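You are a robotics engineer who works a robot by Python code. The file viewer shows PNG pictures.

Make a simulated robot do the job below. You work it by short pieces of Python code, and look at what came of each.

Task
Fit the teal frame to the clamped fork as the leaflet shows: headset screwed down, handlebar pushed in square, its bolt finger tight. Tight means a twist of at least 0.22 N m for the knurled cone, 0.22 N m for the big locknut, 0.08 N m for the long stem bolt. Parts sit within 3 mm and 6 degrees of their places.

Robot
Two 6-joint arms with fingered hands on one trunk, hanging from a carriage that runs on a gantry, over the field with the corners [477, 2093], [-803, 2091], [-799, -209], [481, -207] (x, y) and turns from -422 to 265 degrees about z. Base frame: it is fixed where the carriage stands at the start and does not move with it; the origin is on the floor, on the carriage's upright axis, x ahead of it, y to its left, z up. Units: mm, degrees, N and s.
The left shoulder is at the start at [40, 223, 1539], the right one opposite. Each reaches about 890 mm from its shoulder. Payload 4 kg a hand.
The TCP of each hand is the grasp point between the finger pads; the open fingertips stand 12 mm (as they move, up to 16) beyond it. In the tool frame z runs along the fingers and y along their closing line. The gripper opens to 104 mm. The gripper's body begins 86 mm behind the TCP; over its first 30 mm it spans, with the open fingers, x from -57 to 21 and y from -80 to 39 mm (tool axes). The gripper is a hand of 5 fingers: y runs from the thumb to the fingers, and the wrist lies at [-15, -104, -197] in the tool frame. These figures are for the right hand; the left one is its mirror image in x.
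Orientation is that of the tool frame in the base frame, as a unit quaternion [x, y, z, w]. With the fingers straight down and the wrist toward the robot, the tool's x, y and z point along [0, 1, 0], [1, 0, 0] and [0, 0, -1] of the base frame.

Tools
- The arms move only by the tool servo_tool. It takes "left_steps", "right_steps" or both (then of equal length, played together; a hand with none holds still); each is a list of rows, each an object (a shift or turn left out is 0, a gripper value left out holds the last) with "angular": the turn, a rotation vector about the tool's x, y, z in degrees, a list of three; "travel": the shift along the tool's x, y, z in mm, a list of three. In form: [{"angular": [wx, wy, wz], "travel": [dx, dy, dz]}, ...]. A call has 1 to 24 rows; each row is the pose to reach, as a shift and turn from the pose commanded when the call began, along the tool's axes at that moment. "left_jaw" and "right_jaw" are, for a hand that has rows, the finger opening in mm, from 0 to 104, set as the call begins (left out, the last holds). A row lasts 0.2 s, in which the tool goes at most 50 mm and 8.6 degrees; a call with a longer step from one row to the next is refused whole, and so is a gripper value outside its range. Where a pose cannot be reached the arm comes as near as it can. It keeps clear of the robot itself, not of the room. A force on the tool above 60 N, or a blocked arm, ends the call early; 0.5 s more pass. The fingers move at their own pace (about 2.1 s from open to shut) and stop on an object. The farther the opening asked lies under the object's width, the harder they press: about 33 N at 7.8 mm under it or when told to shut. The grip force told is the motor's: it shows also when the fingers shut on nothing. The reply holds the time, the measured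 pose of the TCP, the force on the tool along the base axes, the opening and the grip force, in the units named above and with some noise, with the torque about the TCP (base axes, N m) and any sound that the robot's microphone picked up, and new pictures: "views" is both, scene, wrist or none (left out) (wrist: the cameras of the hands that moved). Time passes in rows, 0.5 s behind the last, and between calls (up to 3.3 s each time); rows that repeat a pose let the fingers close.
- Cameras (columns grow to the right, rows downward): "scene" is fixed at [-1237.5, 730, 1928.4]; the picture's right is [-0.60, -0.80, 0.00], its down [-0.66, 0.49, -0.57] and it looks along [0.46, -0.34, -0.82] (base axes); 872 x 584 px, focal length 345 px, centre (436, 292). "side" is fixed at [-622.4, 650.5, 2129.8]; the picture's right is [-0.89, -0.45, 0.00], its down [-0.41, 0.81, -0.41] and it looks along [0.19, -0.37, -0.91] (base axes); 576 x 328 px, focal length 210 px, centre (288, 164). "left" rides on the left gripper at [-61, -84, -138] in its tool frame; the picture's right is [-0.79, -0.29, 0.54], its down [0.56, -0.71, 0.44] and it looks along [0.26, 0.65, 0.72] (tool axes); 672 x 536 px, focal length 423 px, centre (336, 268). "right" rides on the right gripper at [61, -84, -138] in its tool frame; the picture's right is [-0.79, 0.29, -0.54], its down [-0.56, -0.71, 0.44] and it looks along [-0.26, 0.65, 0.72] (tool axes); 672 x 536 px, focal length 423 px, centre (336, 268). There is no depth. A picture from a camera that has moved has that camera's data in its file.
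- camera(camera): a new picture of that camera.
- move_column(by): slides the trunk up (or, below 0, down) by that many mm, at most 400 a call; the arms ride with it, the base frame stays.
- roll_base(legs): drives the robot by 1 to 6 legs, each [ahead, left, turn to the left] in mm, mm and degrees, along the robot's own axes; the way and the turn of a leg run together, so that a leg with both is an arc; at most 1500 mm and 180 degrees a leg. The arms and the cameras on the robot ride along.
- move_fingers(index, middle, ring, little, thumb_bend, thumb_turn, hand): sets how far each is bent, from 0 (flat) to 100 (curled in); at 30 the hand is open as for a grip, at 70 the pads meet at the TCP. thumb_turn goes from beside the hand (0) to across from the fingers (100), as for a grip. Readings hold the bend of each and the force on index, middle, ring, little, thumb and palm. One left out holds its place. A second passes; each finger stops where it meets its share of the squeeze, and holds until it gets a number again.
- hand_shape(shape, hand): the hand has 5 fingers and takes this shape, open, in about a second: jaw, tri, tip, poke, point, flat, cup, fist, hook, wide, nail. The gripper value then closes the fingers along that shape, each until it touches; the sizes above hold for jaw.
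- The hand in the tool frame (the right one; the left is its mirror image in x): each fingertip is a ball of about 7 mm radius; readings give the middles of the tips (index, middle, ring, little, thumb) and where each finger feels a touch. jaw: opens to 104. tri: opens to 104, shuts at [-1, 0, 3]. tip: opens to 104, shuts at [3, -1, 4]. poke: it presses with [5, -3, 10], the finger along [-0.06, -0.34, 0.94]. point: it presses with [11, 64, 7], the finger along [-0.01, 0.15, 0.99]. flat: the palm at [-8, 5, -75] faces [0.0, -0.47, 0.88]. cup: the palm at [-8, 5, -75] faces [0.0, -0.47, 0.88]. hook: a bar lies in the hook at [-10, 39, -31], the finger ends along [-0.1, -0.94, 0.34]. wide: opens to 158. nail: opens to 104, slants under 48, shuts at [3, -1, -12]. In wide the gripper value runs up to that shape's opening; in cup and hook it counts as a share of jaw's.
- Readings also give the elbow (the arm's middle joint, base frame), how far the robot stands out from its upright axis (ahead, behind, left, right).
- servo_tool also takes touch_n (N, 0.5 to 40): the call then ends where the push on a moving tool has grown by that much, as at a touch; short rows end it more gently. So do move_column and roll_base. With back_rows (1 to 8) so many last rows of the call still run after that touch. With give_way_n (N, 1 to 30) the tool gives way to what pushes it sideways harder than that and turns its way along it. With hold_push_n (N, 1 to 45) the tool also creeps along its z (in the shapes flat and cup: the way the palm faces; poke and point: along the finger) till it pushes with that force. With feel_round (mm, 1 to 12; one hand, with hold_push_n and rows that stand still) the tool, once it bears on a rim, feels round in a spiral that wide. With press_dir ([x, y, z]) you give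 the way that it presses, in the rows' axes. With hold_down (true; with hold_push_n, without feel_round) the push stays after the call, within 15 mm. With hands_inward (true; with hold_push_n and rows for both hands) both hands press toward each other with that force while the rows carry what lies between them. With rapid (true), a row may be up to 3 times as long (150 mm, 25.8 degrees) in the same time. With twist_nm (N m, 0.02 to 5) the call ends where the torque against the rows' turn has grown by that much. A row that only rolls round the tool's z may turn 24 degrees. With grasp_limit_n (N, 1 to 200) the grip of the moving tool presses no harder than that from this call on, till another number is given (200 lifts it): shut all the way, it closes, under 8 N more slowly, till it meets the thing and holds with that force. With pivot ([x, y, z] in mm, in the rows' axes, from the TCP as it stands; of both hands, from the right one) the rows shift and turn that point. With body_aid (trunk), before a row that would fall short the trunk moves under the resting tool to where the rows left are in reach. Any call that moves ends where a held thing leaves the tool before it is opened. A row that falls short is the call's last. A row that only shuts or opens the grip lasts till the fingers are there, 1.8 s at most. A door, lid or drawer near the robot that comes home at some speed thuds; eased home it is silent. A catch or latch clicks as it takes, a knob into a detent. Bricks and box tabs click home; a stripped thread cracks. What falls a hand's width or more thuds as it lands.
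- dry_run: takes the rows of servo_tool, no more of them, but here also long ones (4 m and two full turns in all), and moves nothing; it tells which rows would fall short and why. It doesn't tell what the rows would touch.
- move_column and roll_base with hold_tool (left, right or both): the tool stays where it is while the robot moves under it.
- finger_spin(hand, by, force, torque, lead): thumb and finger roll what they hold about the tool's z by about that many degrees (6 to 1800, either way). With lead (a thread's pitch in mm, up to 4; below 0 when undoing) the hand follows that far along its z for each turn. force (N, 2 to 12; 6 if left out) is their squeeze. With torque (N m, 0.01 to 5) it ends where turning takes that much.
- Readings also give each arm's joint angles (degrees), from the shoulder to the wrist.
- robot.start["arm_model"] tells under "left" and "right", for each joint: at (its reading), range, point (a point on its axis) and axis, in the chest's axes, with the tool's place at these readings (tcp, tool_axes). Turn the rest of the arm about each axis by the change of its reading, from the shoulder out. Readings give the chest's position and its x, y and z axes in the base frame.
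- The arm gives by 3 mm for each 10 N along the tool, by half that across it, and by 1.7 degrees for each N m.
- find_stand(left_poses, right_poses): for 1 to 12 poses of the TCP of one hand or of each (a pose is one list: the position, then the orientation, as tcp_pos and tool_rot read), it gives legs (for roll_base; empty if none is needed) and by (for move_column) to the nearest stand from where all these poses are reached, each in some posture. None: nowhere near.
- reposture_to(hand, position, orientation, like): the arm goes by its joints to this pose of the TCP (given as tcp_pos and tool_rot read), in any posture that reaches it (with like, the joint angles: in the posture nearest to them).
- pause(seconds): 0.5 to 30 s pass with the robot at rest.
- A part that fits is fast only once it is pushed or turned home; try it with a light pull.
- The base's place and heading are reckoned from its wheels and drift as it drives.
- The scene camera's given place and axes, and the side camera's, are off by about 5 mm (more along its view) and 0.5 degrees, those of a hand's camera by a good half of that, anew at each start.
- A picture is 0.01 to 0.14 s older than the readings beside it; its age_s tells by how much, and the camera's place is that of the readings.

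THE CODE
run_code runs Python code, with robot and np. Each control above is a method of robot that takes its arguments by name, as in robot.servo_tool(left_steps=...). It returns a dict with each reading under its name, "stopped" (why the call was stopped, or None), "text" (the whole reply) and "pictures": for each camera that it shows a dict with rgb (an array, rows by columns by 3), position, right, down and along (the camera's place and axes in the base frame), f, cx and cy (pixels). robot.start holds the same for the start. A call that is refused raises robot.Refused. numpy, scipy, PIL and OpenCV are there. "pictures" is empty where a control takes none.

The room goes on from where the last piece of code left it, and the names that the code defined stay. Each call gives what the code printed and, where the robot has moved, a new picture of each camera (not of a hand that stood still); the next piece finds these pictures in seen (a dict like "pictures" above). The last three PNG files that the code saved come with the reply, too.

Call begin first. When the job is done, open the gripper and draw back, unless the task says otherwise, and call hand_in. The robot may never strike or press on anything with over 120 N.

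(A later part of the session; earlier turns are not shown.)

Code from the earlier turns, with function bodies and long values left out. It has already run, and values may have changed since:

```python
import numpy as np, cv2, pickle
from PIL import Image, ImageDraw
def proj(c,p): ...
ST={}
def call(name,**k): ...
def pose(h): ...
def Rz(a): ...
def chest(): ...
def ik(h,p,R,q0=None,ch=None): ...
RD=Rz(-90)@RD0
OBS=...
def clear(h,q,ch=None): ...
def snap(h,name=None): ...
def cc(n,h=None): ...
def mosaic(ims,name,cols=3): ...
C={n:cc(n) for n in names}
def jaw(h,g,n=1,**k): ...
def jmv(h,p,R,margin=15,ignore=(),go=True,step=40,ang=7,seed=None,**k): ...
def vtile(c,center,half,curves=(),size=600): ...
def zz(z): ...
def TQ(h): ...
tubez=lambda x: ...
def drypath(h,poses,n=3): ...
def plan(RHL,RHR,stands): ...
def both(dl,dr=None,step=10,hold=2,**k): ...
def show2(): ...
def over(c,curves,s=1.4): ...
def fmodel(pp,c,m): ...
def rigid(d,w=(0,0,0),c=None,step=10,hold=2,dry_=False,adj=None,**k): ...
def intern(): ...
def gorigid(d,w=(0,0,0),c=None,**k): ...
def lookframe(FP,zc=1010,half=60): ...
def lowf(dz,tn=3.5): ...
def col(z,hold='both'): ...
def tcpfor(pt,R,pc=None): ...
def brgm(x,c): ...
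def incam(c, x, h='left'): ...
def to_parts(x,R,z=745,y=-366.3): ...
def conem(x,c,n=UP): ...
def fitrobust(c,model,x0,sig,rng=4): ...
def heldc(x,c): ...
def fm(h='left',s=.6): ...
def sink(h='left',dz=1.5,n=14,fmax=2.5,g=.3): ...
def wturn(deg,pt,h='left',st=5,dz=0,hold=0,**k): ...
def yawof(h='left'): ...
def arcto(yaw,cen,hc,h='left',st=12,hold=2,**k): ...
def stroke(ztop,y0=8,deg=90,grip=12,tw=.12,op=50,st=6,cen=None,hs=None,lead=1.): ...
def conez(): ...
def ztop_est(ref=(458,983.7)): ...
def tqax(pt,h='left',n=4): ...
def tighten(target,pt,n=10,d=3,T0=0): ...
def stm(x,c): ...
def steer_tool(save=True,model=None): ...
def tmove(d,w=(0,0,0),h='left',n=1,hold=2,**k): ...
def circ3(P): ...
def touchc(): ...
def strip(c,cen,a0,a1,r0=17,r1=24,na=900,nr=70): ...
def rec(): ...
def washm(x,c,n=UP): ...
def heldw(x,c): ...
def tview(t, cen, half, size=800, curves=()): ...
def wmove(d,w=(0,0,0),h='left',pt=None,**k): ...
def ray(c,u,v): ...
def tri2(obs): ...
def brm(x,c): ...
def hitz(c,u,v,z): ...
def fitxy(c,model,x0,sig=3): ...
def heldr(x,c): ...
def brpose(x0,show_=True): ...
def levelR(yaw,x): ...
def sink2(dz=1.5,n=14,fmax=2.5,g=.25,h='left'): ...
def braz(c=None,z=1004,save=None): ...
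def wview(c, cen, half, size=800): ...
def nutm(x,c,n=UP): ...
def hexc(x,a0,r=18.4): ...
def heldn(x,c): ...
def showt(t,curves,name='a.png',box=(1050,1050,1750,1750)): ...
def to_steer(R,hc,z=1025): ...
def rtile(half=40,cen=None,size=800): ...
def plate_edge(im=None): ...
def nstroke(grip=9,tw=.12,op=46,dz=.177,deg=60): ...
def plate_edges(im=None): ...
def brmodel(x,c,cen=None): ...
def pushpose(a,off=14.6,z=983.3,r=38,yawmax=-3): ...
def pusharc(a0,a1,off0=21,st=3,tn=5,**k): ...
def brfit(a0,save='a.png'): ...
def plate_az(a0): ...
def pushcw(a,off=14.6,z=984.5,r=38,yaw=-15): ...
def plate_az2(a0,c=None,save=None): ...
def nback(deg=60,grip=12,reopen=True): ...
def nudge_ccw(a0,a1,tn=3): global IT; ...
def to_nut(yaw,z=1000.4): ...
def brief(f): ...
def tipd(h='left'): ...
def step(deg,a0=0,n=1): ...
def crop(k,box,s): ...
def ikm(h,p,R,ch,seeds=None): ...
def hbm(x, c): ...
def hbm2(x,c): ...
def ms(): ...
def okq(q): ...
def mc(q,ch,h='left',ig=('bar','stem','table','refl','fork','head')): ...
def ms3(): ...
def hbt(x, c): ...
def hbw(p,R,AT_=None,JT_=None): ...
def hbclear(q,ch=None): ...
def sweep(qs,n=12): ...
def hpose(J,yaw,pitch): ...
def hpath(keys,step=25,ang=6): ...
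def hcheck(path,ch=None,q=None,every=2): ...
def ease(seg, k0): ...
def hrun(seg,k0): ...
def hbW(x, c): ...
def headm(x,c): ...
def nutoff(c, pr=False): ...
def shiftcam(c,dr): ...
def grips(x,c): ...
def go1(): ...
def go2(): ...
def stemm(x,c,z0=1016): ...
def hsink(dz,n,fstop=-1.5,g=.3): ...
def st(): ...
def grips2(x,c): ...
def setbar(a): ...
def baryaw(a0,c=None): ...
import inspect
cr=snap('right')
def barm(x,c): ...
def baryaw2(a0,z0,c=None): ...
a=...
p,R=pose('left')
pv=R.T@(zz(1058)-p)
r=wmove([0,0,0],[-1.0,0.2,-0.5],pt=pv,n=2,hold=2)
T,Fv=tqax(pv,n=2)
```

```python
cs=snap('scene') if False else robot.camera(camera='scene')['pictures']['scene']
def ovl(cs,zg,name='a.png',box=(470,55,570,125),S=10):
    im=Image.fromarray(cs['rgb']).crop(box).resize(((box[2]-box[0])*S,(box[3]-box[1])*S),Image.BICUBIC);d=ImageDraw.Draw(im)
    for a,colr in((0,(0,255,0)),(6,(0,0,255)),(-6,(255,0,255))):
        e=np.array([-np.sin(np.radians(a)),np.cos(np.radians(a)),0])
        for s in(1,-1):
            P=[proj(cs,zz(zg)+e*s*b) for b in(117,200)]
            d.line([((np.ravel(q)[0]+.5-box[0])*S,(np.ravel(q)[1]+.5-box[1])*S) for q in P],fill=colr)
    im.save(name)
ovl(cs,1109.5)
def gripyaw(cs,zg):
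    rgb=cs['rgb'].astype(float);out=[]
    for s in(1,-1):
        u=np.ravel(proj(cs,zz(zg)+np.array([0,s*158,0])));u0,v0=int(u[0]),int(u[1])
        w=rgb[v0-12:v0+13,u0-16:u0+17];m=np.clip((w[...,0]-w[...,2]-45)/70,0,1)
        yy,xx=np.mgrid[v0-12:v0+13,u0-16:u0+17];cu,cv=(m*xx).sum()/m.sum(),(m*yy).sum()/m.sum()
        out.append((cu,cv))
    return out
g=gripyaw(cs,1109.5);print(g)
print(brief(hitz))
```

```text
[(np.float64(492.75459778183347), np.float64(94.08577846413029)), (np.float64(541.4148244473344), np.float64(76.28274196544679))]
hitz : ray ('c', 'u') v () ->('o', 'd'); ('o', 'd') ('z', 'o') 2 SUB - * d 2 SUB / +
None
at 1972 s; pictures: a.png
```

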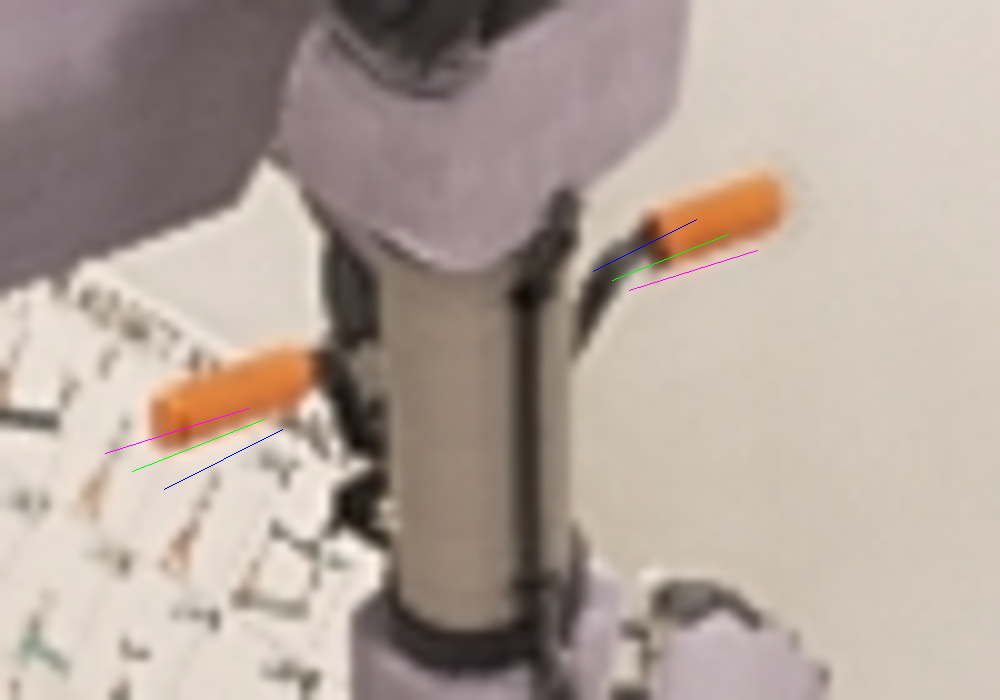

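```python
def gripyaw(cs,zg,off=(4,-5)):
    rgb=cs['rgb'].astype(float);out=[];pr=[]
    for s in(1,-1):
        u=np.ravel(proj(cs,zz(zg)+np.array([0,s*158,0])));pr.append(u[:2]);u0,v0=int(u[0]+off[0]),int(u[1]+off[1])
        w=rgb[v0-6:v0+7,u0-11:u0+12];m=np.clip((w[...,0]-w[...,2]-55)/70,0,1)
        yy,xx=np.mgrid[v0-6:v0+7,u0-11:u0+12];cu,cv=(m*xx).sum()/m.sum(),(m*yy).sum()/m.sum()
        out.append((cu,cv))
    out=np.array(out);pr=np.array(pr);o=(out-pr).mean(0)
    P=[hitz(cs,*(u-o),zg) for u in out];d=P[0]-P[1]
    return np.degrees(np.arctan2(-d[0],d[1])).round(1),np.linalg.norm(d).round(),o.round(1)
for i in range(2):
    cs=robot.camera(camera='scene')['pictures']['scene'];print(gripyaw(cs,1109.5))
print(C if 'C' in globals() else None)
print(brief(cc))
```

```text
1],
        [ 83.24,  72.73,  60.21],
        [ 83.66,  72.62,  60.52],
        ...,
        [214.16, 196.16, 158.13],
        [214.11, 196.11, 157.97],
        [214.54, 196.54, 158.51]]], shape=(536, 672, 3))}, 'hb13': {'position': array([ 160.73, -502.87,  828.35]), 'right': array([-0.82, -0.2 , -0.54]), 'down': array([ 0.07,  0.9 , -0.44]), 'along': array([ 0.57, -0.4 , -0.72]), 'f': 422.7, 'cx': 336.0, 'cy': 268.0, 'age_s': 0.049, 'rgb': array([[[198, 195, 186],
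        [202, 199, 191],
        [204, 201, 194],
        ...,
        [ 56, 131, 118],
        [ 56, 131, 118],
        [ 55, 130, 117]],

       [[197, 195, 185],
        [202, 200, 191],
        [203, 201, 193],
        ...,
        [ 61, 131, 120],
        [ 60, 128, 117],
        [ 58, 126, 114]],

       [[198, 196, 187],
        [201, 199, 190],
        [202, 200, 192],
        ...,
        [ 63, 120, 112],
        [ 62, 114, 106],
        [ 58, 107,  99]],

       ...,

       [[ 86,  71,  59],
        [ 86,  72,  59],
        [ 85,  71,  58],
        ...,
        [194, 180, 145],
        [195, 180, 146],
        [194, 179, 145]],

       [[ 85,  70,  58],
        [ 85,  71,  58],
        [ 86,  72,  58],
        ...,
        [194, 180, 146],
        [194, 180, 146],
        [193, 179, 145]],

       [[ 86,  71,  58],
        [ 86,  73,  59],
        [ 85,  72,  58],
        ...,
        [193, 178, 145],
        [194, 180, 146],
        [192, 179, 145]]], shape=(536, 672, 3), dtype=uint8), 'tcp': array([ 258.5, -539.3,  690.8]), 'R': array([[ 0.83,  0.56,  0.  ],
       [ 0.56, -0.83, -0.01],
       [-0.  ,  0.01, -1.  ]]), 'hand': 'left', 'tips': array([[ -9. ,  35.8,   3.1],
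       [  9.8,  35.9,   3.8],
       [ 25.6,  -7.1, -55.3],
       [ 42.7, -10.3, -62.1],
       [ -0.3, -36.8,   2.9]])}, 'hb14': {'position': array([ 161.23, -501.46,  828.14]), 'right': array([-0.82, -0.2 , -0.54]), 'down': array([ 0.07,  0.89, -0.44]), 'along': array([ 0.57, -0.4 , -0.72]), 'f': 422.7, 'cx': 336.0, 'cy': 268.0, 'age_s': 0.053, 'rgb': array([[[211, 208, 197],
        [211, 208, 199],
        [213, 210, 201],
        ...,
        [ 72,  74,  75],
        [ 79,  82,  83],
        [ 82,  85,  87]],

       [[212, 208, 198],
        [214, 210, 202],
        [219, 214, 206],
        ...,
        [ 84,  87,  88],
        [ 83,  86,  88],
        [ 83,  86,  89]],

       [[212, 208, 199],
        [216, 211, 203],
        [218, 213, 206],
        ...,
        [ 84,  88,  90],
        [ 82,  86,  88],
        [ 82,  86,  89]],

       ...,

       [[ 93,  80,  64],
        [ 92,  78,  63],
        [ 93,  79,  64],
        ...,
        [209, 193, 159],
        [209, 193, 158],
        [210, 192, 157]],

       [[ 92,  78,  64],
        [ 91,  77,  63],
        [ 93,  79,  64],
        ...,
        [208, 193, 158],
        [209, 193, 158],
        [210, 193, 158]],

       [[ 91,  77,  64],
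        [ 92,  78,  63],
        [ 92,  79,  63],
        ...,
        [208, 193, 158],
        [209, 194, 158],
        [209, 193, 157]]], shape=(536, 672, 3), dtype=uint8), 'tcp': array([ 258.5, -538.4,  688.6]), 'R': array([[ 0.83,  0.56,  0.  ],
       [ 0.56, -0.83, -0.01],
       [-0.  ,  0.01, -1.  ]]), 'hand': 'left', 'tips': array([[ -7.4,  21. ,   3.4],
       [ 10.6,  21.8,   3.8],
       [ 27. ,  -4.6, -66.7],
       [ 43. ,  -7. , -70.6],
       [ -0.7, -22.2,   2. ]])}, 'hc2r': {'position': array([-294.68, -432.99,  978.53]), 'right': array([-0.94, -0.31,  0.16]), 'down': array([ 0.03, -0.53, -0.85]), 'along': array([ 0.35, -0.79,  0.5 ]), 'f': 422.7, 'cx': 336.0, 'cy': 268.0, 'age_s': 0.053, 'rgb': array([[[232, 225, 212],
        [231, 225, 211],
        [233, 226, 212],
        ...,
        [207, 199, 185],
        [207, 198, 184],
        [207, 198, 183]],

       [[232, 225, 212],
        [232, 225, 211],
        [232, 226, 212],
        ...,
        [206, 198, 184],
        [207, 199, 184],
        [207, 199, 183]],

       [[231, 224, 211],
        [232, 225, 211],
        [232, 226, 211],
        ...,
        [206, 198, 183],
        [206, 199, 183],
        [206, 199, 183]],

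       ...,

       [[ 36,  97,  89],
        [ 35,  96,  88],
        [ 35,  96,  87],
        ...,
        [ 50,  46,  40],
        [ 52,  48,  42],
        [ 51,  47,  40]],

       [[ 35,  97,  90],
        [ 37,  99,  90],
        [ 34,  96,  88],
        ...,
        [ 50,  47,  41],
        [ 50,  47,  40],
        [ 51,  47,  41]],

       [[ 35,  99,  91],
        [ 35,  98,  89],
        [ 36,  98,  89],
        ...,
        [ 48,  45,  39],
        [ 50,  46,  39],
        [ 51,  47,  40]]], shape=(536, 672, 3), dtype=uint8), 'tcp': array([-231.4, -583. , 1032.7]), 'R': array([[ 0.63, -0.06,  0.77],
       [ 0.75, -0.23, -0.62],
       [ 0.22,  0.97, -0.1 ]]), 'hand': 'right', 'tips': array([[  7.4,  -4.9, -57.8],
       [-10.2,  -8.3, -57.9],
       [-26.3, -11. , -62.9],
       [-42.1, -11.3, -67.3],
       [ 19.9,  16.9, -19.3]]), '_g': array([[[231.86, 225.  , 211.83],
        [231.6 , 225.17, 211.34],
        [232.99, 226.09, 212.09],
        ...,
        [206.88, 198.88, 184.68],
        [206.97, 198.28, 183.97],
        [207.  , 198.17, 183.17]],

       [[231.83, 224.86, 211.69],
        [231.89, 225.14, 211.28],
        [232.31, 225.88, 211.78],
        ...,
        [206.39, 198.42, 183.97],
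        [206.72, 198.72, 183.72],
        [206.83, 198.83, 183.14]],

       [[231.25, 224.42, 211.25],
        [231.66, 224.95, 211.01],
        [232.09, 225.78, 211.37],
        ...,
        [206.06, 198.17, 183.17],
        [206.11, 198.66, 183.11],
        [206.03, 198.69, 182.89]],

       ...,

       [[ 35.24,  96.38,  88.49],
        [ 34.83,  95.86,  87.67],
        [ 34.58,  95.55,  87.08],
        ...,
        [ 50.16,  46.5 ,  40.3 ],
        [ 51.24,  47.38,  40.96],
        [ 51.22,  47.25,  40.36]],

       [[ 35.35,  97.49,  89.9 ],
        [ 35.82,  97.82,  89.32],
        [ 34.94,  96.79,  88.3 ],
        ...,
        [ 49.5 ,  46.47,  40.33],
        [ 50.33,  46.91,  40.3 ],
        [ 50.89,  47.  ,  40.58]],

       [[ 35.06,  98.57,  90.54],
        [ 35.34,  98.16,  89.39],
        [ 35.63,  97.77,  88.89],
        ...,
        [ 48.56,  45.59,  39.42],
        [ 49.89,  46.17,  39.37],
        [ 50.83,  46.86,  40.  ]]], shape=(536, 672, 3))}, 'top2': {'position': array([  38.55, -568.05, 1228.05]), 'right': array([ 0.22,  0.81, -0.54]), 'down': array([ 0.75, -0.5 , -0.43]), 'along': array([-0.62, -0.31, -0.72]), 'f': 422.7, 'cx': 336.0, 'cy': 268.0, 'age_s': 0.044, 'rgb': array([[[225, 221, 219],
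        [222, 220, 218],
        [223, 221, 219],
        ...,
        [179, 177, 169],
        [160, 156, 151],
        [220, 217, 215]],

       [[223, 220, 219],
        [224, 222, 220],
        [222, 220, 219],
        ...,
        [189, 188, 181],
        [215, 214, 210],
        [228, 227, 226]],

       [[223, 221, 220],
        [223, 221, 220],
        [223, 221, 220],
        ...,
        [221, 220, 216],
        [225, 226, 224],
        [223, 223, 223]],

       ...,

       [[ 84,  78,  71],
        [ 83,  77,  71],
        [ 82,  76,  70],
        ...,
        [213, 202, 182],
        [215, 205, 184],
        [214, 204, 183]],

       [[ 84,  78,  71],
        [ 83,  77,  71],
        [ 83,  76,  70],
        ...,
        [214, 202, 183],
        [214, 203, 182],
        [214, 203, 182]],

       [[ 84,  78,  71],
        [ 85,  79,  72],
        [ 84,  78,  71],
        ...,
        [213, 201, 182],
        [213, 202, 182],
        [212, 200, 180]]], shape=(536, 672, 3), dtype=uint8), 'tcp': array([ -40. , -635.8, 1090.2]), 'R': array([[ 0.09, -1.  ,  0.  ],
       [-1.  , -0.09, -0.  ],
       [ 0.  ,  0.  , -1.  ]]), 'hand': 'left', 'tips': array([[ -8.4,  28.4,   3.8],
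       [ 10.6,  -3.6, -47. ],
       [ 26.2,  -7.1, -55.3],
       [ 42.6,  -9.6, -61.1],
       [  0.6, -31.2,   2.9]])}}
cc : isinstance n str () KEEP n SUB n ->c; corr c HE h ; c get hand left () SUB ()
None
at 1972 s; pictures: none, as the robot has not moved
```

```python
for i in range(3):
    cs=robot.camera(camera='scene')['pictures']['scene'];print(gripyaw(cs,1109.5),baryaw2(0,9.5))
```

```text
(np.float64(-2.1), np.float64(316.0), array([ 4.1, -4.4])) [-0.7  2.9  9.7]
(np.float64(-2.1), np.float64(316.0), array([ 4.1, -4.5])) [-0.7  2.9  9.7]
(np.float64(-2.1), np.float64(316.0), array([ 4.1, -4.5])) [-0.7  2.9  9.7]
at 1972 s; pictures: none, as the robot has not moved
```

```python
p,R=pose('left');pv=R.T@(zz(1058)-p)
r=wmove([0,0,0],[-0.7,0.2,1.2],pt=pv,n=2,hold=2)
T,Fv=tqax(pv,n=2);print(r.get('heard'),T.round(2),Fv.round(1),baryaw2(0,9.5),gripyaw(robot.camera(camera='scene')['pictures']['scene'],1109.5))
p1=pose('left')[0].copy()
for i in range(11):
    r=wmove([0,0,-1.0],n=1,hold=2)
    hd=r.get('heard')
    print(i,hd,np.round(ST['left_mean force'],1),np.round(TQ('left'),2),(pose('left')[0]-p1).round(1),baryaw2(0,9.5+(pose('left')[0]-p1)[2]))
    if hd or r['stopped'] or ST['left_mean force'][2]>3: break
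```

```text
None [-0.47  0.19  0.  ] [ 0.6 -1.3 -5.7] [-0.1  2.9 10.5] (np.float64(-1.6), np.float64(315.0), array([ 4.1, -4.6]))
0 None [ 0.1 -2.2 -4.1] [-0.36  0.18 -0.06] [-0.2  0.8 -1.5] [-0.7  2.9  9.7]
1 None [ 0.  -0.4 -1.8] [-0.41  0.24  0.02] [-0.3  0.5 -1.8] [-0.5  3.1  9.3]
2 None [0.1 0.7 2.3] [-0.46  0.26 -0.01] [-0.1  0.4 -2. ] [-0.6  3.   8.7]
3 None [0.1 2.  5. ] [-0.51  0.24 -0.01] [-1.5 -1.  -1.5] [-0.4  3.   8.8]
at 1976 s; pictures: scene, side
```

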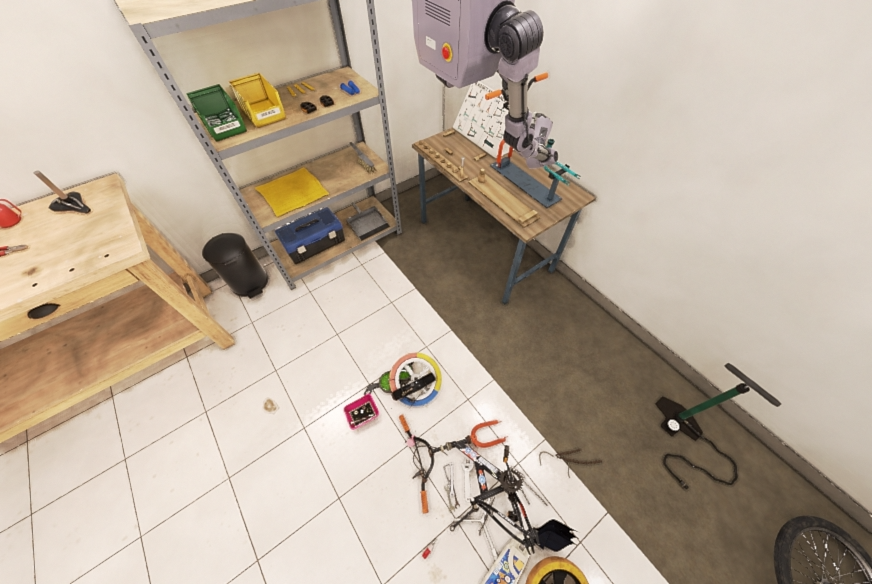

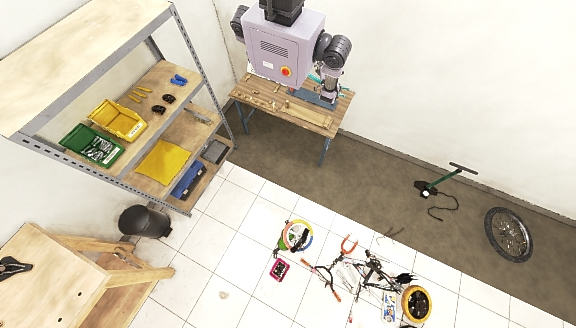

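```python
z0=8.8
for i in range(6):
    p,R=pose('left');pv=R.T@(zz(1049.4+z0-10)-p)
    T,Fv=tqax(pv,n=1)
    w=np.clip(T*2.2,-1,1);w[2]=0
    r=wmove([0,0,0],w,pt=pv,n=2,hold=2)
    x=baryaw2(0,z0);z0=x[2]
    print(i,T.round(2),Fv.round(1),'->',r.get('heard'),x,ST['left_finger forces'])
    if r.get('heard') or r['stopped'] or np.linalg.norm(T[:2])<.1: break
```

```text
0 [-0.33  0.23 -0.01] [0.2 2.4 4.6] -> None [-0.4  2.9  6.8] [13.6, 13.6, 21.1, 0.0, 30.6, 0.1]
1 [-0.29  0.2  -0.03] [ 0.6  0.  -0.2] -> None [-1.1  2.7  5.1] [13.7, 13.7, 16.0, 0.1, 30.7, 0.0]
2 [-0.28  0.13  0.02] [-0.2 -2.  -6. ] -> None [-0.6  2.6  5.3] [13.4, 13.0, 11.9, 0.0, 29.7, 0.1]
3 [-0.25  0.05 -0.03] [ 0.6 -1.4 -6.8] -> None [-0.6  2.5  5.4] [13.2, 13.3, 13.4, 0.0, 29.7, 0.0]
4 [-0.19  0.06  0.09] [-0.7 -2.4 -4.2] -> None [0.6 2.8 4.5] [13.9, 13.4, 11.0, 0.0, 29.7, 0.0]
5 [-0.33  0.06 -0.02] [-0.5 -1.5 -6.7] -> None [1.2 2.4 5.5] [14.0, 13.3, 11.4, 0.0, 29.3, 0.0]
at 1985 s; pictures: scene, left, side
```

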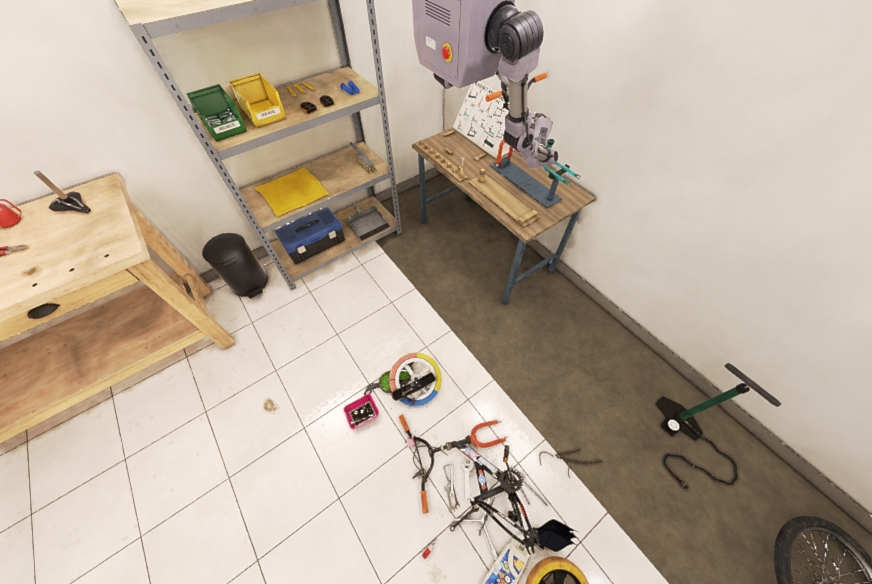

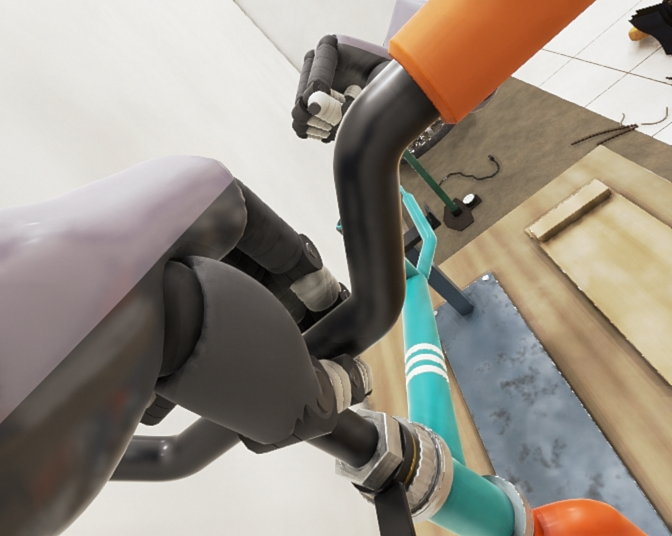

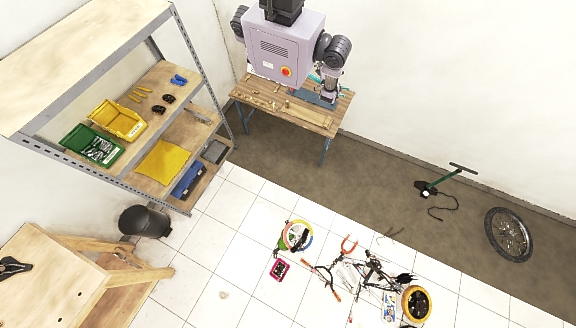

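```python
print(gripyaw(robot.camera(camera='scene')['pictures']['scene'],1105))
p1=pose('left')[0].copy()
for i in range(8):
    r=wmove([0,0,-0.9],n=1,hold=2)
    hd=r.get('heard')
    x=baryaw2(0,z0);z0=x[2]
    print(i,hd,np.round(ST['left_mean force'],1),np.round(TQ('left'),2),(pose('left')[0]-p1).round(1),x)
    if hd or r['stopped'] or ST['left_mean force'][2]>6: break
```

```text
(np.float64(0.3), np.float64(316.0), array([ 4. , -4.5]))
0 None [-0.5 -2.  -4.3] [-0.09  0.06 -0.02] [ 0.2  0.1 -0.1] [0.9 2.3 5.4]
1 None [-0.5 -2.  -4.6] [-0.07  0.07 -0.02] [ 0.6  1.4 -2.3] [1.  2.5 3.7]
2 None [-0.3 -1.9 -4.9] [-0.06  0.13 -0.03] [ 1.7  1.5 -3. ] [1.  2.5 2.1]
3 None [-0.6 -2.3 -4.6] [-0.09  0.03 -0.08] [ 1.5  1.8 -3.2] [0.3 2.5 2. ]
4 None [-0.6 -2.8 -4.2] [-0.1   0.04 -0.03] [ 0.9 -0.2 -5.2] [-0.8  2.6  1. ]
5 None [ 0.7 -1.2 -3.3] [-0.11  0.1  -0.02] [ 0.8 -0.3 -5.3] [-0.6  2.6  0.9]
6 snap [ 1.3  0.3 -2.8] [-0.28  0.16 -0.02] [ 1.3  0.3 -5.9] [-0.6  2.   0.3]
at 1990 s; pictures: scene, left, side
```

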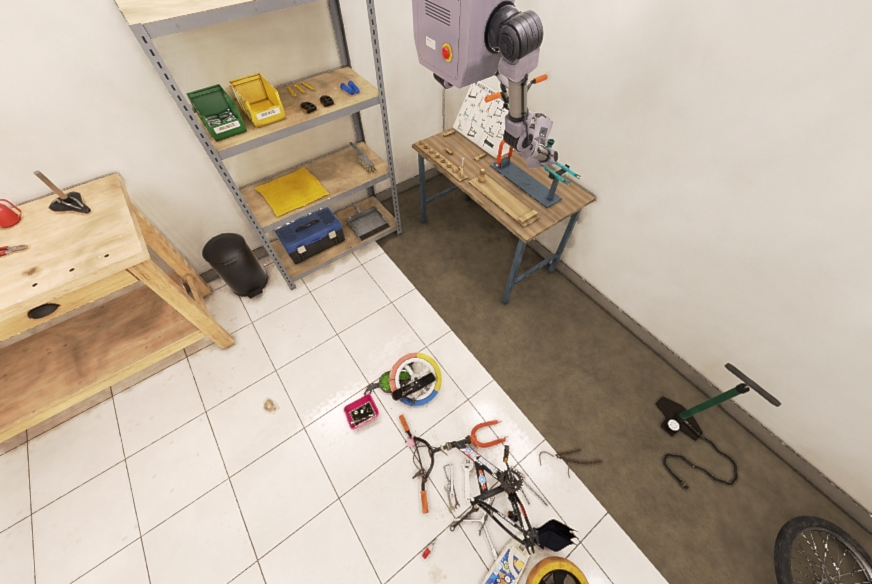

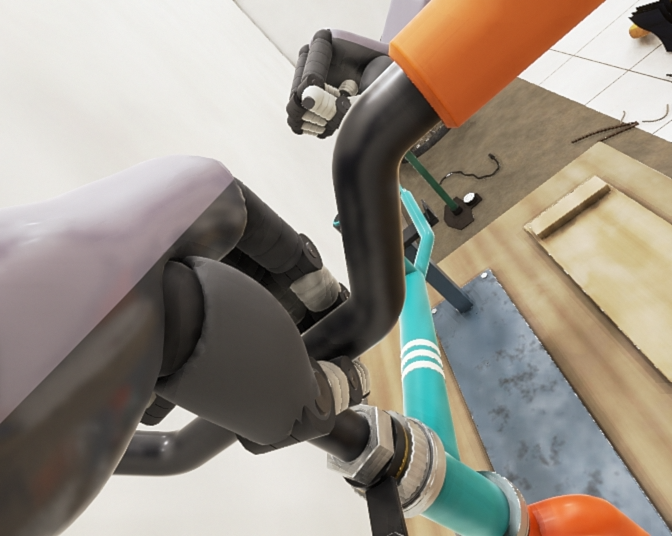

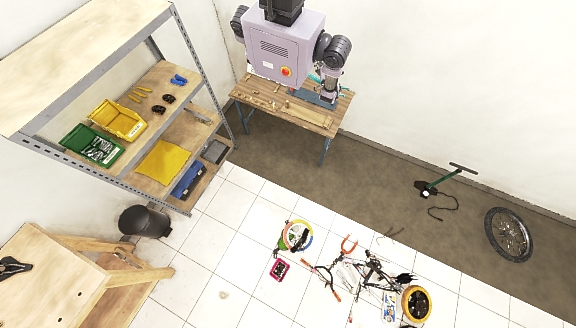

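```python
r=jaw('left',14,5);print(r.get('heard'),fm(),ST['left_finger forces'],baryaw2(0,0))
r=jaw('left',44,6);print(r.get('heard'),fm(),ST['left_finger forces'],baryaw2(0,0))
r=wmove([0,3,40],n=5,touch_n=4,hold=1);print(r.get('heard'),fm(),ST['left_finger forces'],pose('left')[0],baryaw2(0,0),gripyaw(robot.camera(camera='scene')['pictures']['scene'],1100))
setbar(0)
```

```text
None [3.05 1.29 4.58] [0.0, 0.1, 4.9, 0.1, 0.0, 0.0] [-1.2  1.2  1. ]
None [ 0.24 -0.24 -0.06] [0.0, 0.1, 0.0, 0.0, 0.1, 0.0] [-0.9  0.3  1.4]
None [-0.1   0.55 -0.26] [0.1, 0.0, 0.0, 0.0, 0.0, 0.1] [ -40.6 -597.2 1078.1] [-1.   0.3  1.4] (np.float64(-1.1), np.float64(319.0), array([ 3.8, -4.3]))
at 1999 s; pictures: scene, left, side
```

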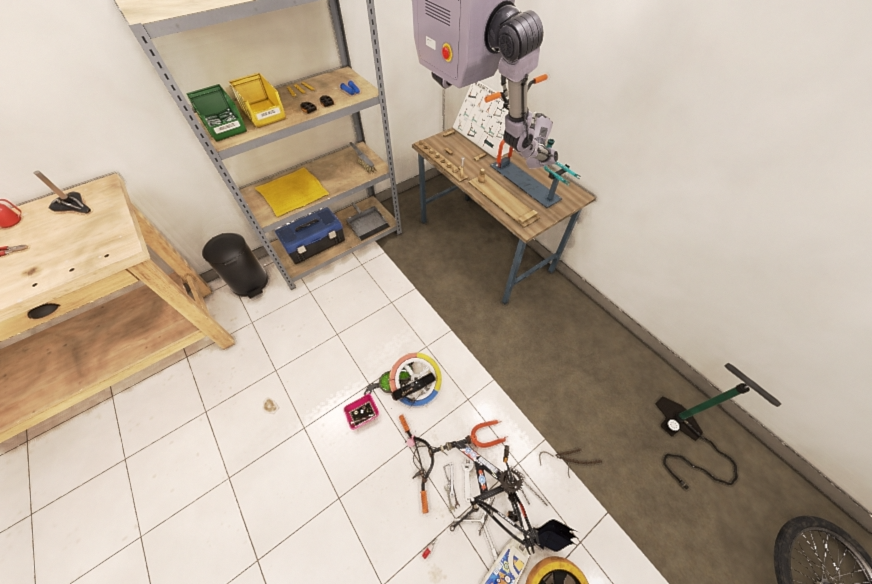

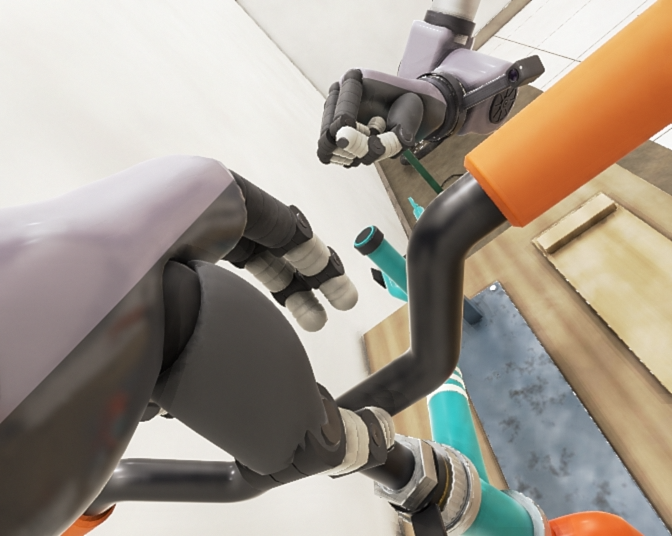

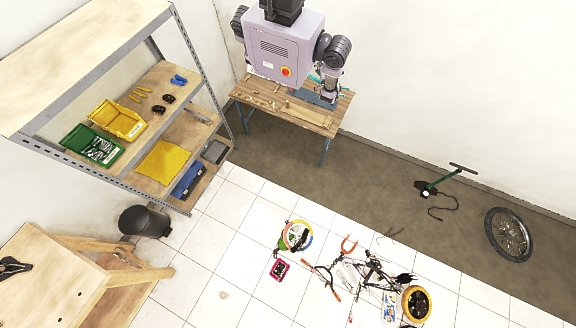

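```python
print(baryaw2(-15,0,cc(cr)))
for k,v in OBS.items(): print(k,[np.round(a).tolist() if hasattr(a,'__len__') else a for a in v])
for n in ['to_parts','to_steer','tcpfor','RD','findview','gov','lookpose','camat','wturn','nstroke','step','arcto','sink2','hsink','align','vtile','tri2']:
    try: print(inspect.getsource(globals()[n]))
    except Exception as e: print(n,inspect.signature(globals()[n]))
print(pose('right'),ST['right_joint angles'],chest()[0])
```

```text
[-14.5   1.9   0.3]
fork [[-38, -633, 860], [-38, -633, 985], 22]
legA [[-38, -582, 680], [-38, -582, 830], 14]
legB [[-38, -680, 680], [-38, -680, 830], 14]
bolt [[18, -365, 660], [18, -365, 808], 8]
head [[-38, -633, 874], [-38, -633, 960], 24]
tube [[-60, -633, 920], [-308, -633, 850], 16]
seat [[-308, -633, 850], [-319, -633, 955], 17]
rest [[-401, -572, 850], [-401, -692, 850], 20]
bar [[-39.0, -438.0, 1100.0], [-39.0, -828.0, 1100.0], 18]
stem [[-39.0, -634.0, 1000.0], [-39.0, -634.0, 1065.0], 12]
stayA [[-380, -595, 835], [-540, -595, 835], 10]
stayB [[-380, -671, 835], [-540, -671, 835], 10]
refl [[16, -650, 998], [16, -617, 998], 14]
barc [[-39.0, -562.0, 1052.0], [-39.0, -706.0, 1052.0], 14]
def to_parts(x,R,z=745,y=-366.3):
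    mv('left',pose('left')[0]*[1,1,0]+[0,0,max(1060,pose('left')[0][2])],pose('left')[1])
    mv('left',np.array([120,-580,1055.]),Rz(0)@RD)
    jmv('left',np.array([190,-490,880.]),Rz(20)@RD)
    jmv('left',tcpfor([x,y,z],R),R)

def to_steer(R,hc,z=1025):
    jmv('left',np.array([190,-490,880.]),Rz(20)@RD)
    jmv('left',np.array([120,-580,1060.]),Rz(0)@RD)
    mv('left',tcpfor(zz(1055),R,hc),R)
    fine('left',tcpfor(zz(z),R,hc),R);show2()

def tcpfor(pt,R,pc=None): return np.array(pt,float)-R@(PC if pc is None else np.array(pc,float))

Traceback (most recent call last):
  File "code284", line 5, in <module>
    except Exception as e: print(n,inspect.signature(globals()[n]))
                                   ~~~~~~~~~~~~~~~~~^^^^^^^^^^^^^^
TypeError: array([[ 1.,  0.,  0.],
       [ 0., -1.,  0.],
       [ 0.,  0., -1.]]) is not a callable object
at 1999 s; pictures: none, as the robot has not moved
```

```python
print(pose('right'),ST['right_joint angles'],chest()[0])
cn=cc(snap('right'));co=cc(cr)
ims=[vtile(c,zz(1040)+[0,-10,0],50,barm(np.array(x),c),800) for c,x in((co,(-14.5,1.9,.3)),(cn,(-1,.3,1.4)))]
mosaic(ims,'a.png');print(cn['position'],co['position'])
```

```text
(array([-231.7, -586. , 1057. ]), array([[ 0.62, -0.07,  0.78],
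       [ 0.75, -0.22, -0.62],
       [ 0.22,  0.97, -0.09]])) [10.5, -1.5, 0.0, 46.3, 142.3, -75.2, -130.6] [-229.5  -97.5 1529.1]
[-293.19 -435.56 1002.75] [-292.49 -437.77 1002.25]
at 1999 s; pictures: a.png
```

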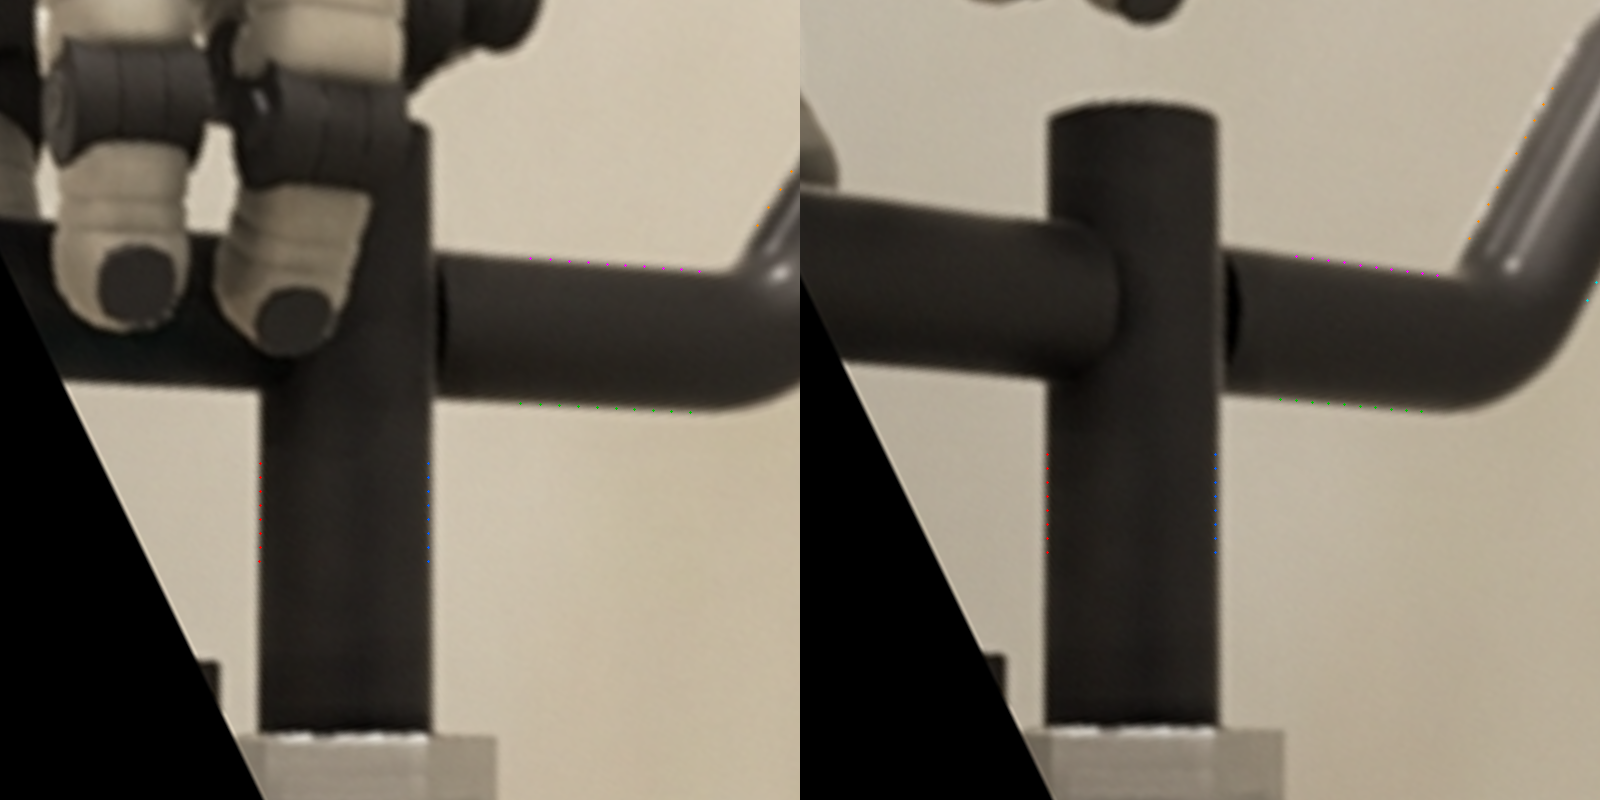

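```python
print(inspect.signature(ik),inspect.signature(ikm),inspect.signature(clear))
print(brief(ikm))
for z in (800,870,960):
    for yw in (-120,-90,-60,-30,0,30):
        R=Rz(yw)@RD;p=tcpfor([20,-366,z],R)
        q,e=ik('left',p,R,np.array(ST['left_joint angles']))
        m=clear('left',q);k=min(m,key=lambda k:m[k][0] if k!='bolt' else 999)
        print(z,yw,np.round(q),round(e,1),k,np.round(m[k][0]))
```

```text
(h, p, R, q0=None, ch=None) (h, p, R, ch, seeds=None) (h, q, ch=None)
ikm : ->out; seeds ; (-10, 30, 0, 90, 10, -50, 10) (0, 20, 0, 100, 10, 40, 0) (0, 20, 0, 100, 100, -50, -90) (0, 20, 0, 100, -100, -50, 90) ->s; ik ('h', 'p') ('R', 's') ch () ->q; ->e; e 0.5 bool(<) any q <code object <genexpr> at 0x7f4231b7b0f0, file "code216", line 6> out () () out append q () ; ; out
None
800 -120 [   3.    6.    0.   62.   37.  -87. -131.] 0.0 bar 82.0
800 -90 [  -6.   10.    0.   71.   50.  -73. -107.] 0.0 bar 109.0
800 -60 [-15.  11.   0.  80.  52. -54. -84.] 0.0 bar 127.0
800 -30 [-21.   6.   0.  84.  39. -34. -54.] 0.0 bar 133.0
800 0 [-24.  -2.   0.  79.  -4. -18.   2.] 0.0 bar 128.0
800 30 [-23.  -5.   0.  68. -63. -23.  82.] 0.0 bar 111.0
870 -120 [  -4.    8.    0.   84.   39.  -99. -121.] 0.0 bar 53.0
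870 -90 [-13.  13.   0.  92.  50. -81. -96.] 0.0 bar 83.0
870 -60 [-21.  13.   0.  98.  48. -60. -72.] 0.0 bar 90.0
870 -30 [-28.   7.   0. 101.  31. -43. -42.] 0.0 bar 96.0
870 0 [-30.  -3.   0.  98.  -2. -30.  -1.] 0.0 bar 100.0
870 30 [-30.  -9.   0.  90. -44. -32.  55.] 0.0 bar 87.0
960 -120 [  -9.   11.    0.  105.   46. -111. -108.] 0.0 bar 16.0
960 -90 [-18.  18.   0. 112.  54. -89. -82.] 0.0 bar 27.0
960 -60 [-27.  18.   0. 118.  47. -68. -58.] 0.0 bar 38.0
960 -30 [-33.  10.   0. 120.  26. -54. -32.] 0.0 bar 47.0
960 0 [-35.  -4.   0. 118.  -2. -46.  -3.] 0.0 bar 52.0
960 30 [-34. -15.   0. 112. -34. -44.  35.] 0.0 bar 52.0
at 1999 s; pictures: none, as the robot has not moved
```

```python
r=wmove([0,0,70],n=4,touch_n=5);print(pose('left')[0],ST['left_joint angles'])
jmv('left',np.array([70,-590,1165.]),Rz(-45)@RD,margin=20)
call('hand_shape',shape='tip',hand='left');jaw('left',40,1)
jmv('left',np.array([130,-440,1020.]),Rz(-30)@RD,margin=25)
R30=Rz(-30)@RD
jmv('left',tcpfor([40,-372,870],R30),R30,margin=25);call('pause',seconds=.5)
C['bo1']=cc(snap('left','bo1'))
```

```text
[ -39.  -597.  1147.7] [20.0, 16.1, 0.0, 99.3, 71.7, -99.6, -68.2]
jmv left [  70. -590. 1165.] q [ 12.  25.   0. 114.  49. -91. -27.] {'bar': (23, 0)}  zmin 1146
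at 2011 s; pictures: scene, left, side
```

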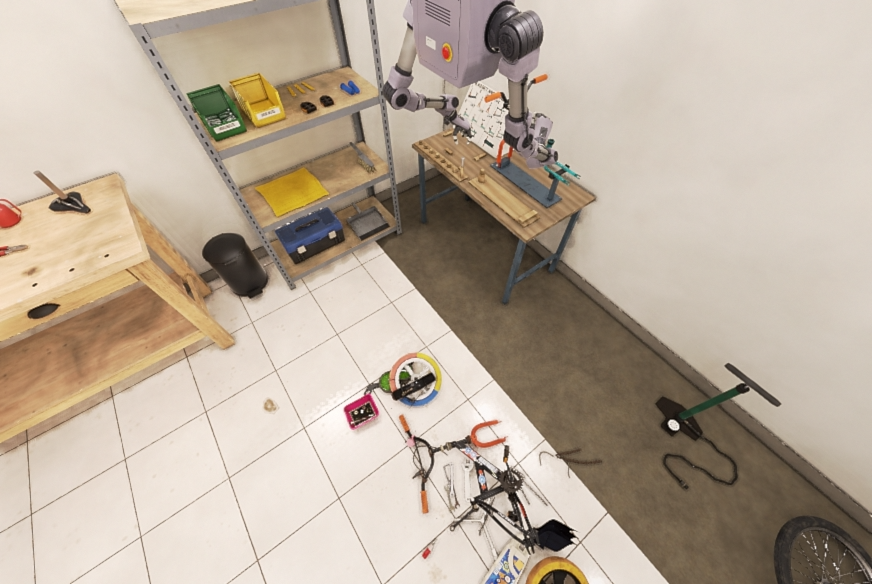

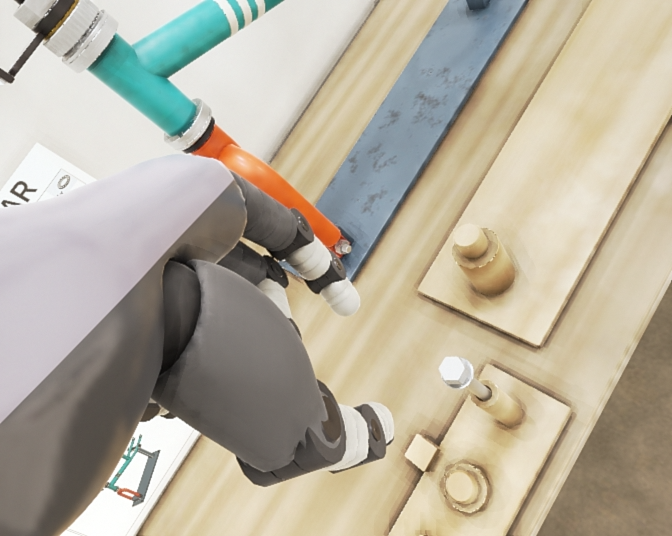

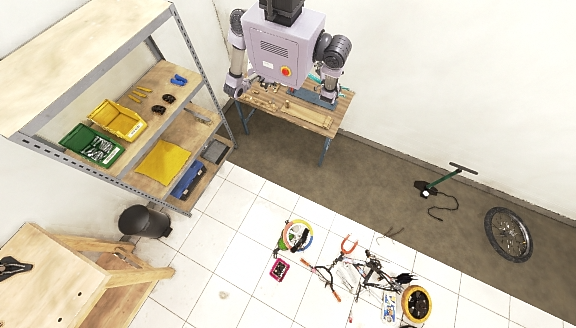

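```python
R=Rz(-80)@RD
jmv('left',tcpfor([45,-385,850],R),R,margin=20);call('pause',seconds=.5);C['bo2']=cc(snap('left','bo2'))
R=Rz(20)@RD
jmv('left',tcpfor([20,-366,900],R30),R30,margin=20)
jmv('left',tcpfor([5,-345,850],R),R,margin=20);call('pause',seconds=.5);C['bo3']=cc(snap('left','bo3'))
mosaic([vtile(C[k],np.array([20,-366,770.]),70,[],600) for k in('bo1','bo2','bo3')],'a.png')
for k in('bo1','bo2','bo3'):print(C[k]['position'])
```

```text
jmv left [  44. -389.  854.] q [-10.  16.   0.  85.  54. -73. -93.] {'bolt': (25, 0)}  zmin 850
jmv left [  23. -369.  904.] q [-30.   8.   0. 108.  29. -46. -39.] {'bolt': (29, 0)}  zmin 853
jmv left [   9. -345.  854.] q [-32.  -9.   0.  87. -41. -23.  47.] {'bolt': (26, 0)}  zmin 854
[  33.39 -270.07 1009.64]
[ 115.45 -315.27  992.44]
[ -76.42 -285.36  991.55]
at 2018 s; pictures: scene, left, side, a.png
```

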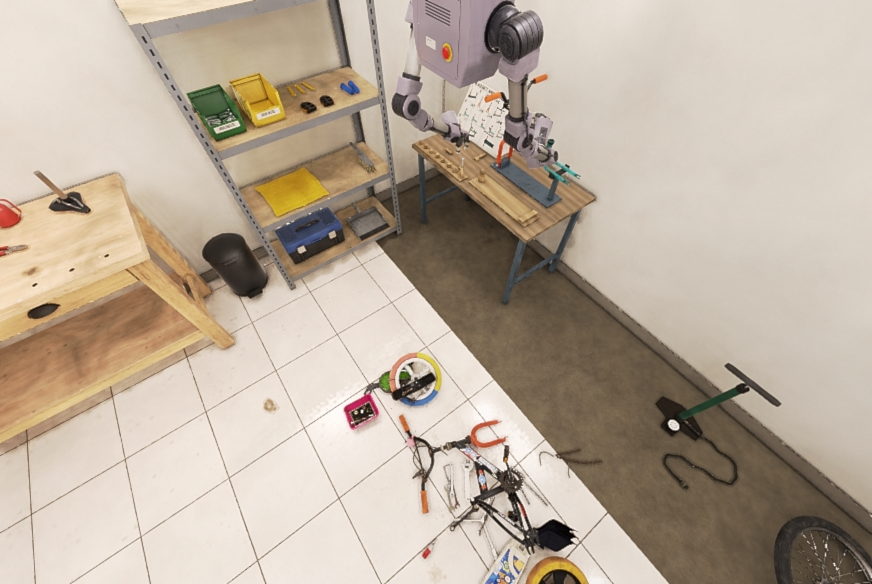

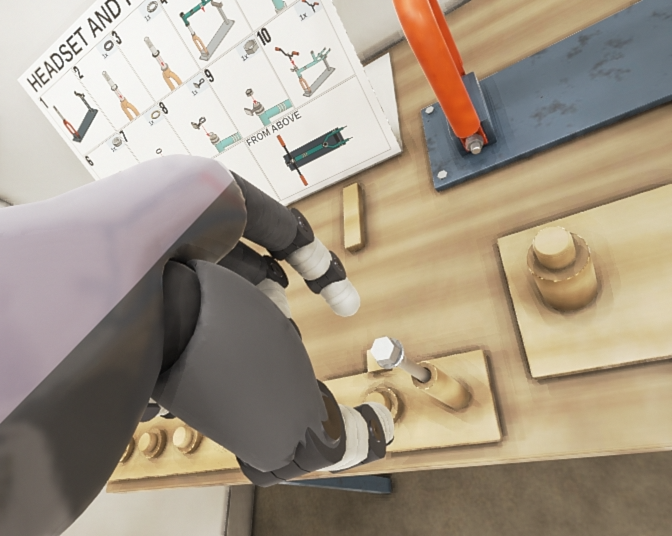

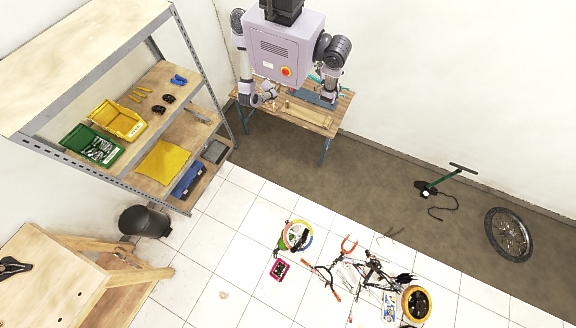

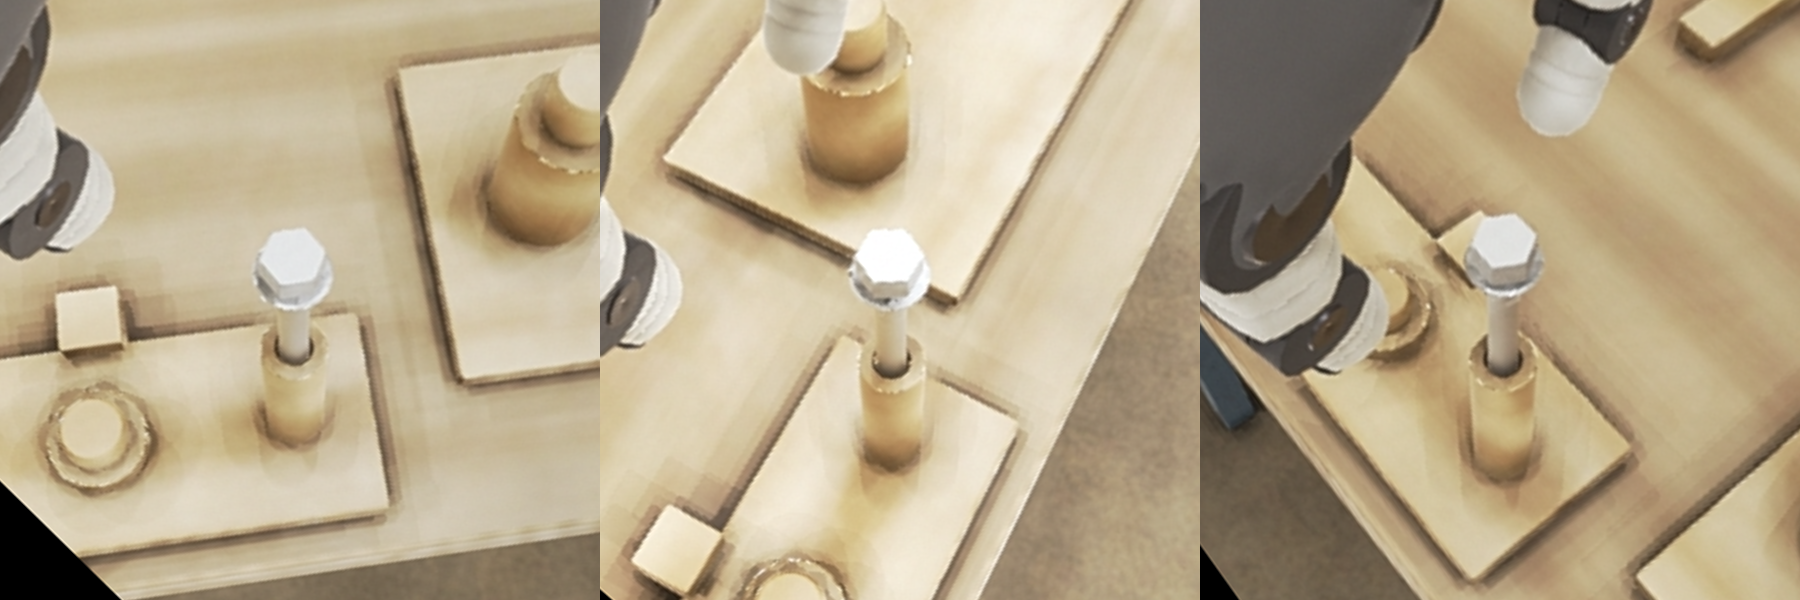

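```python
V=[vtile(C[k],np.array([20,-366,770.]),70,[],600).v for k in('bo1','bo2','bo3')]
H,e=tri2(list(zip(V,[(293,256),(288,255),(303,239)])));print(H,e)
Hh,e=tri2(list(zip(V,[(294,351),(293,365),(303,364)])));print(Hh,e)
ims=[vtile(C[k],H,15,[],600) for k in('bo1','bo2','bo3')];mosaic(ims,'a.png');V2b=[i.v for i in ims]
```

```text
[  21.38 -367.91  792.33] 0.48987855693778515
[  21.33 -367.59  731.4 ] 0.5349760505783098
at 2018 s; pictures: a.png
```

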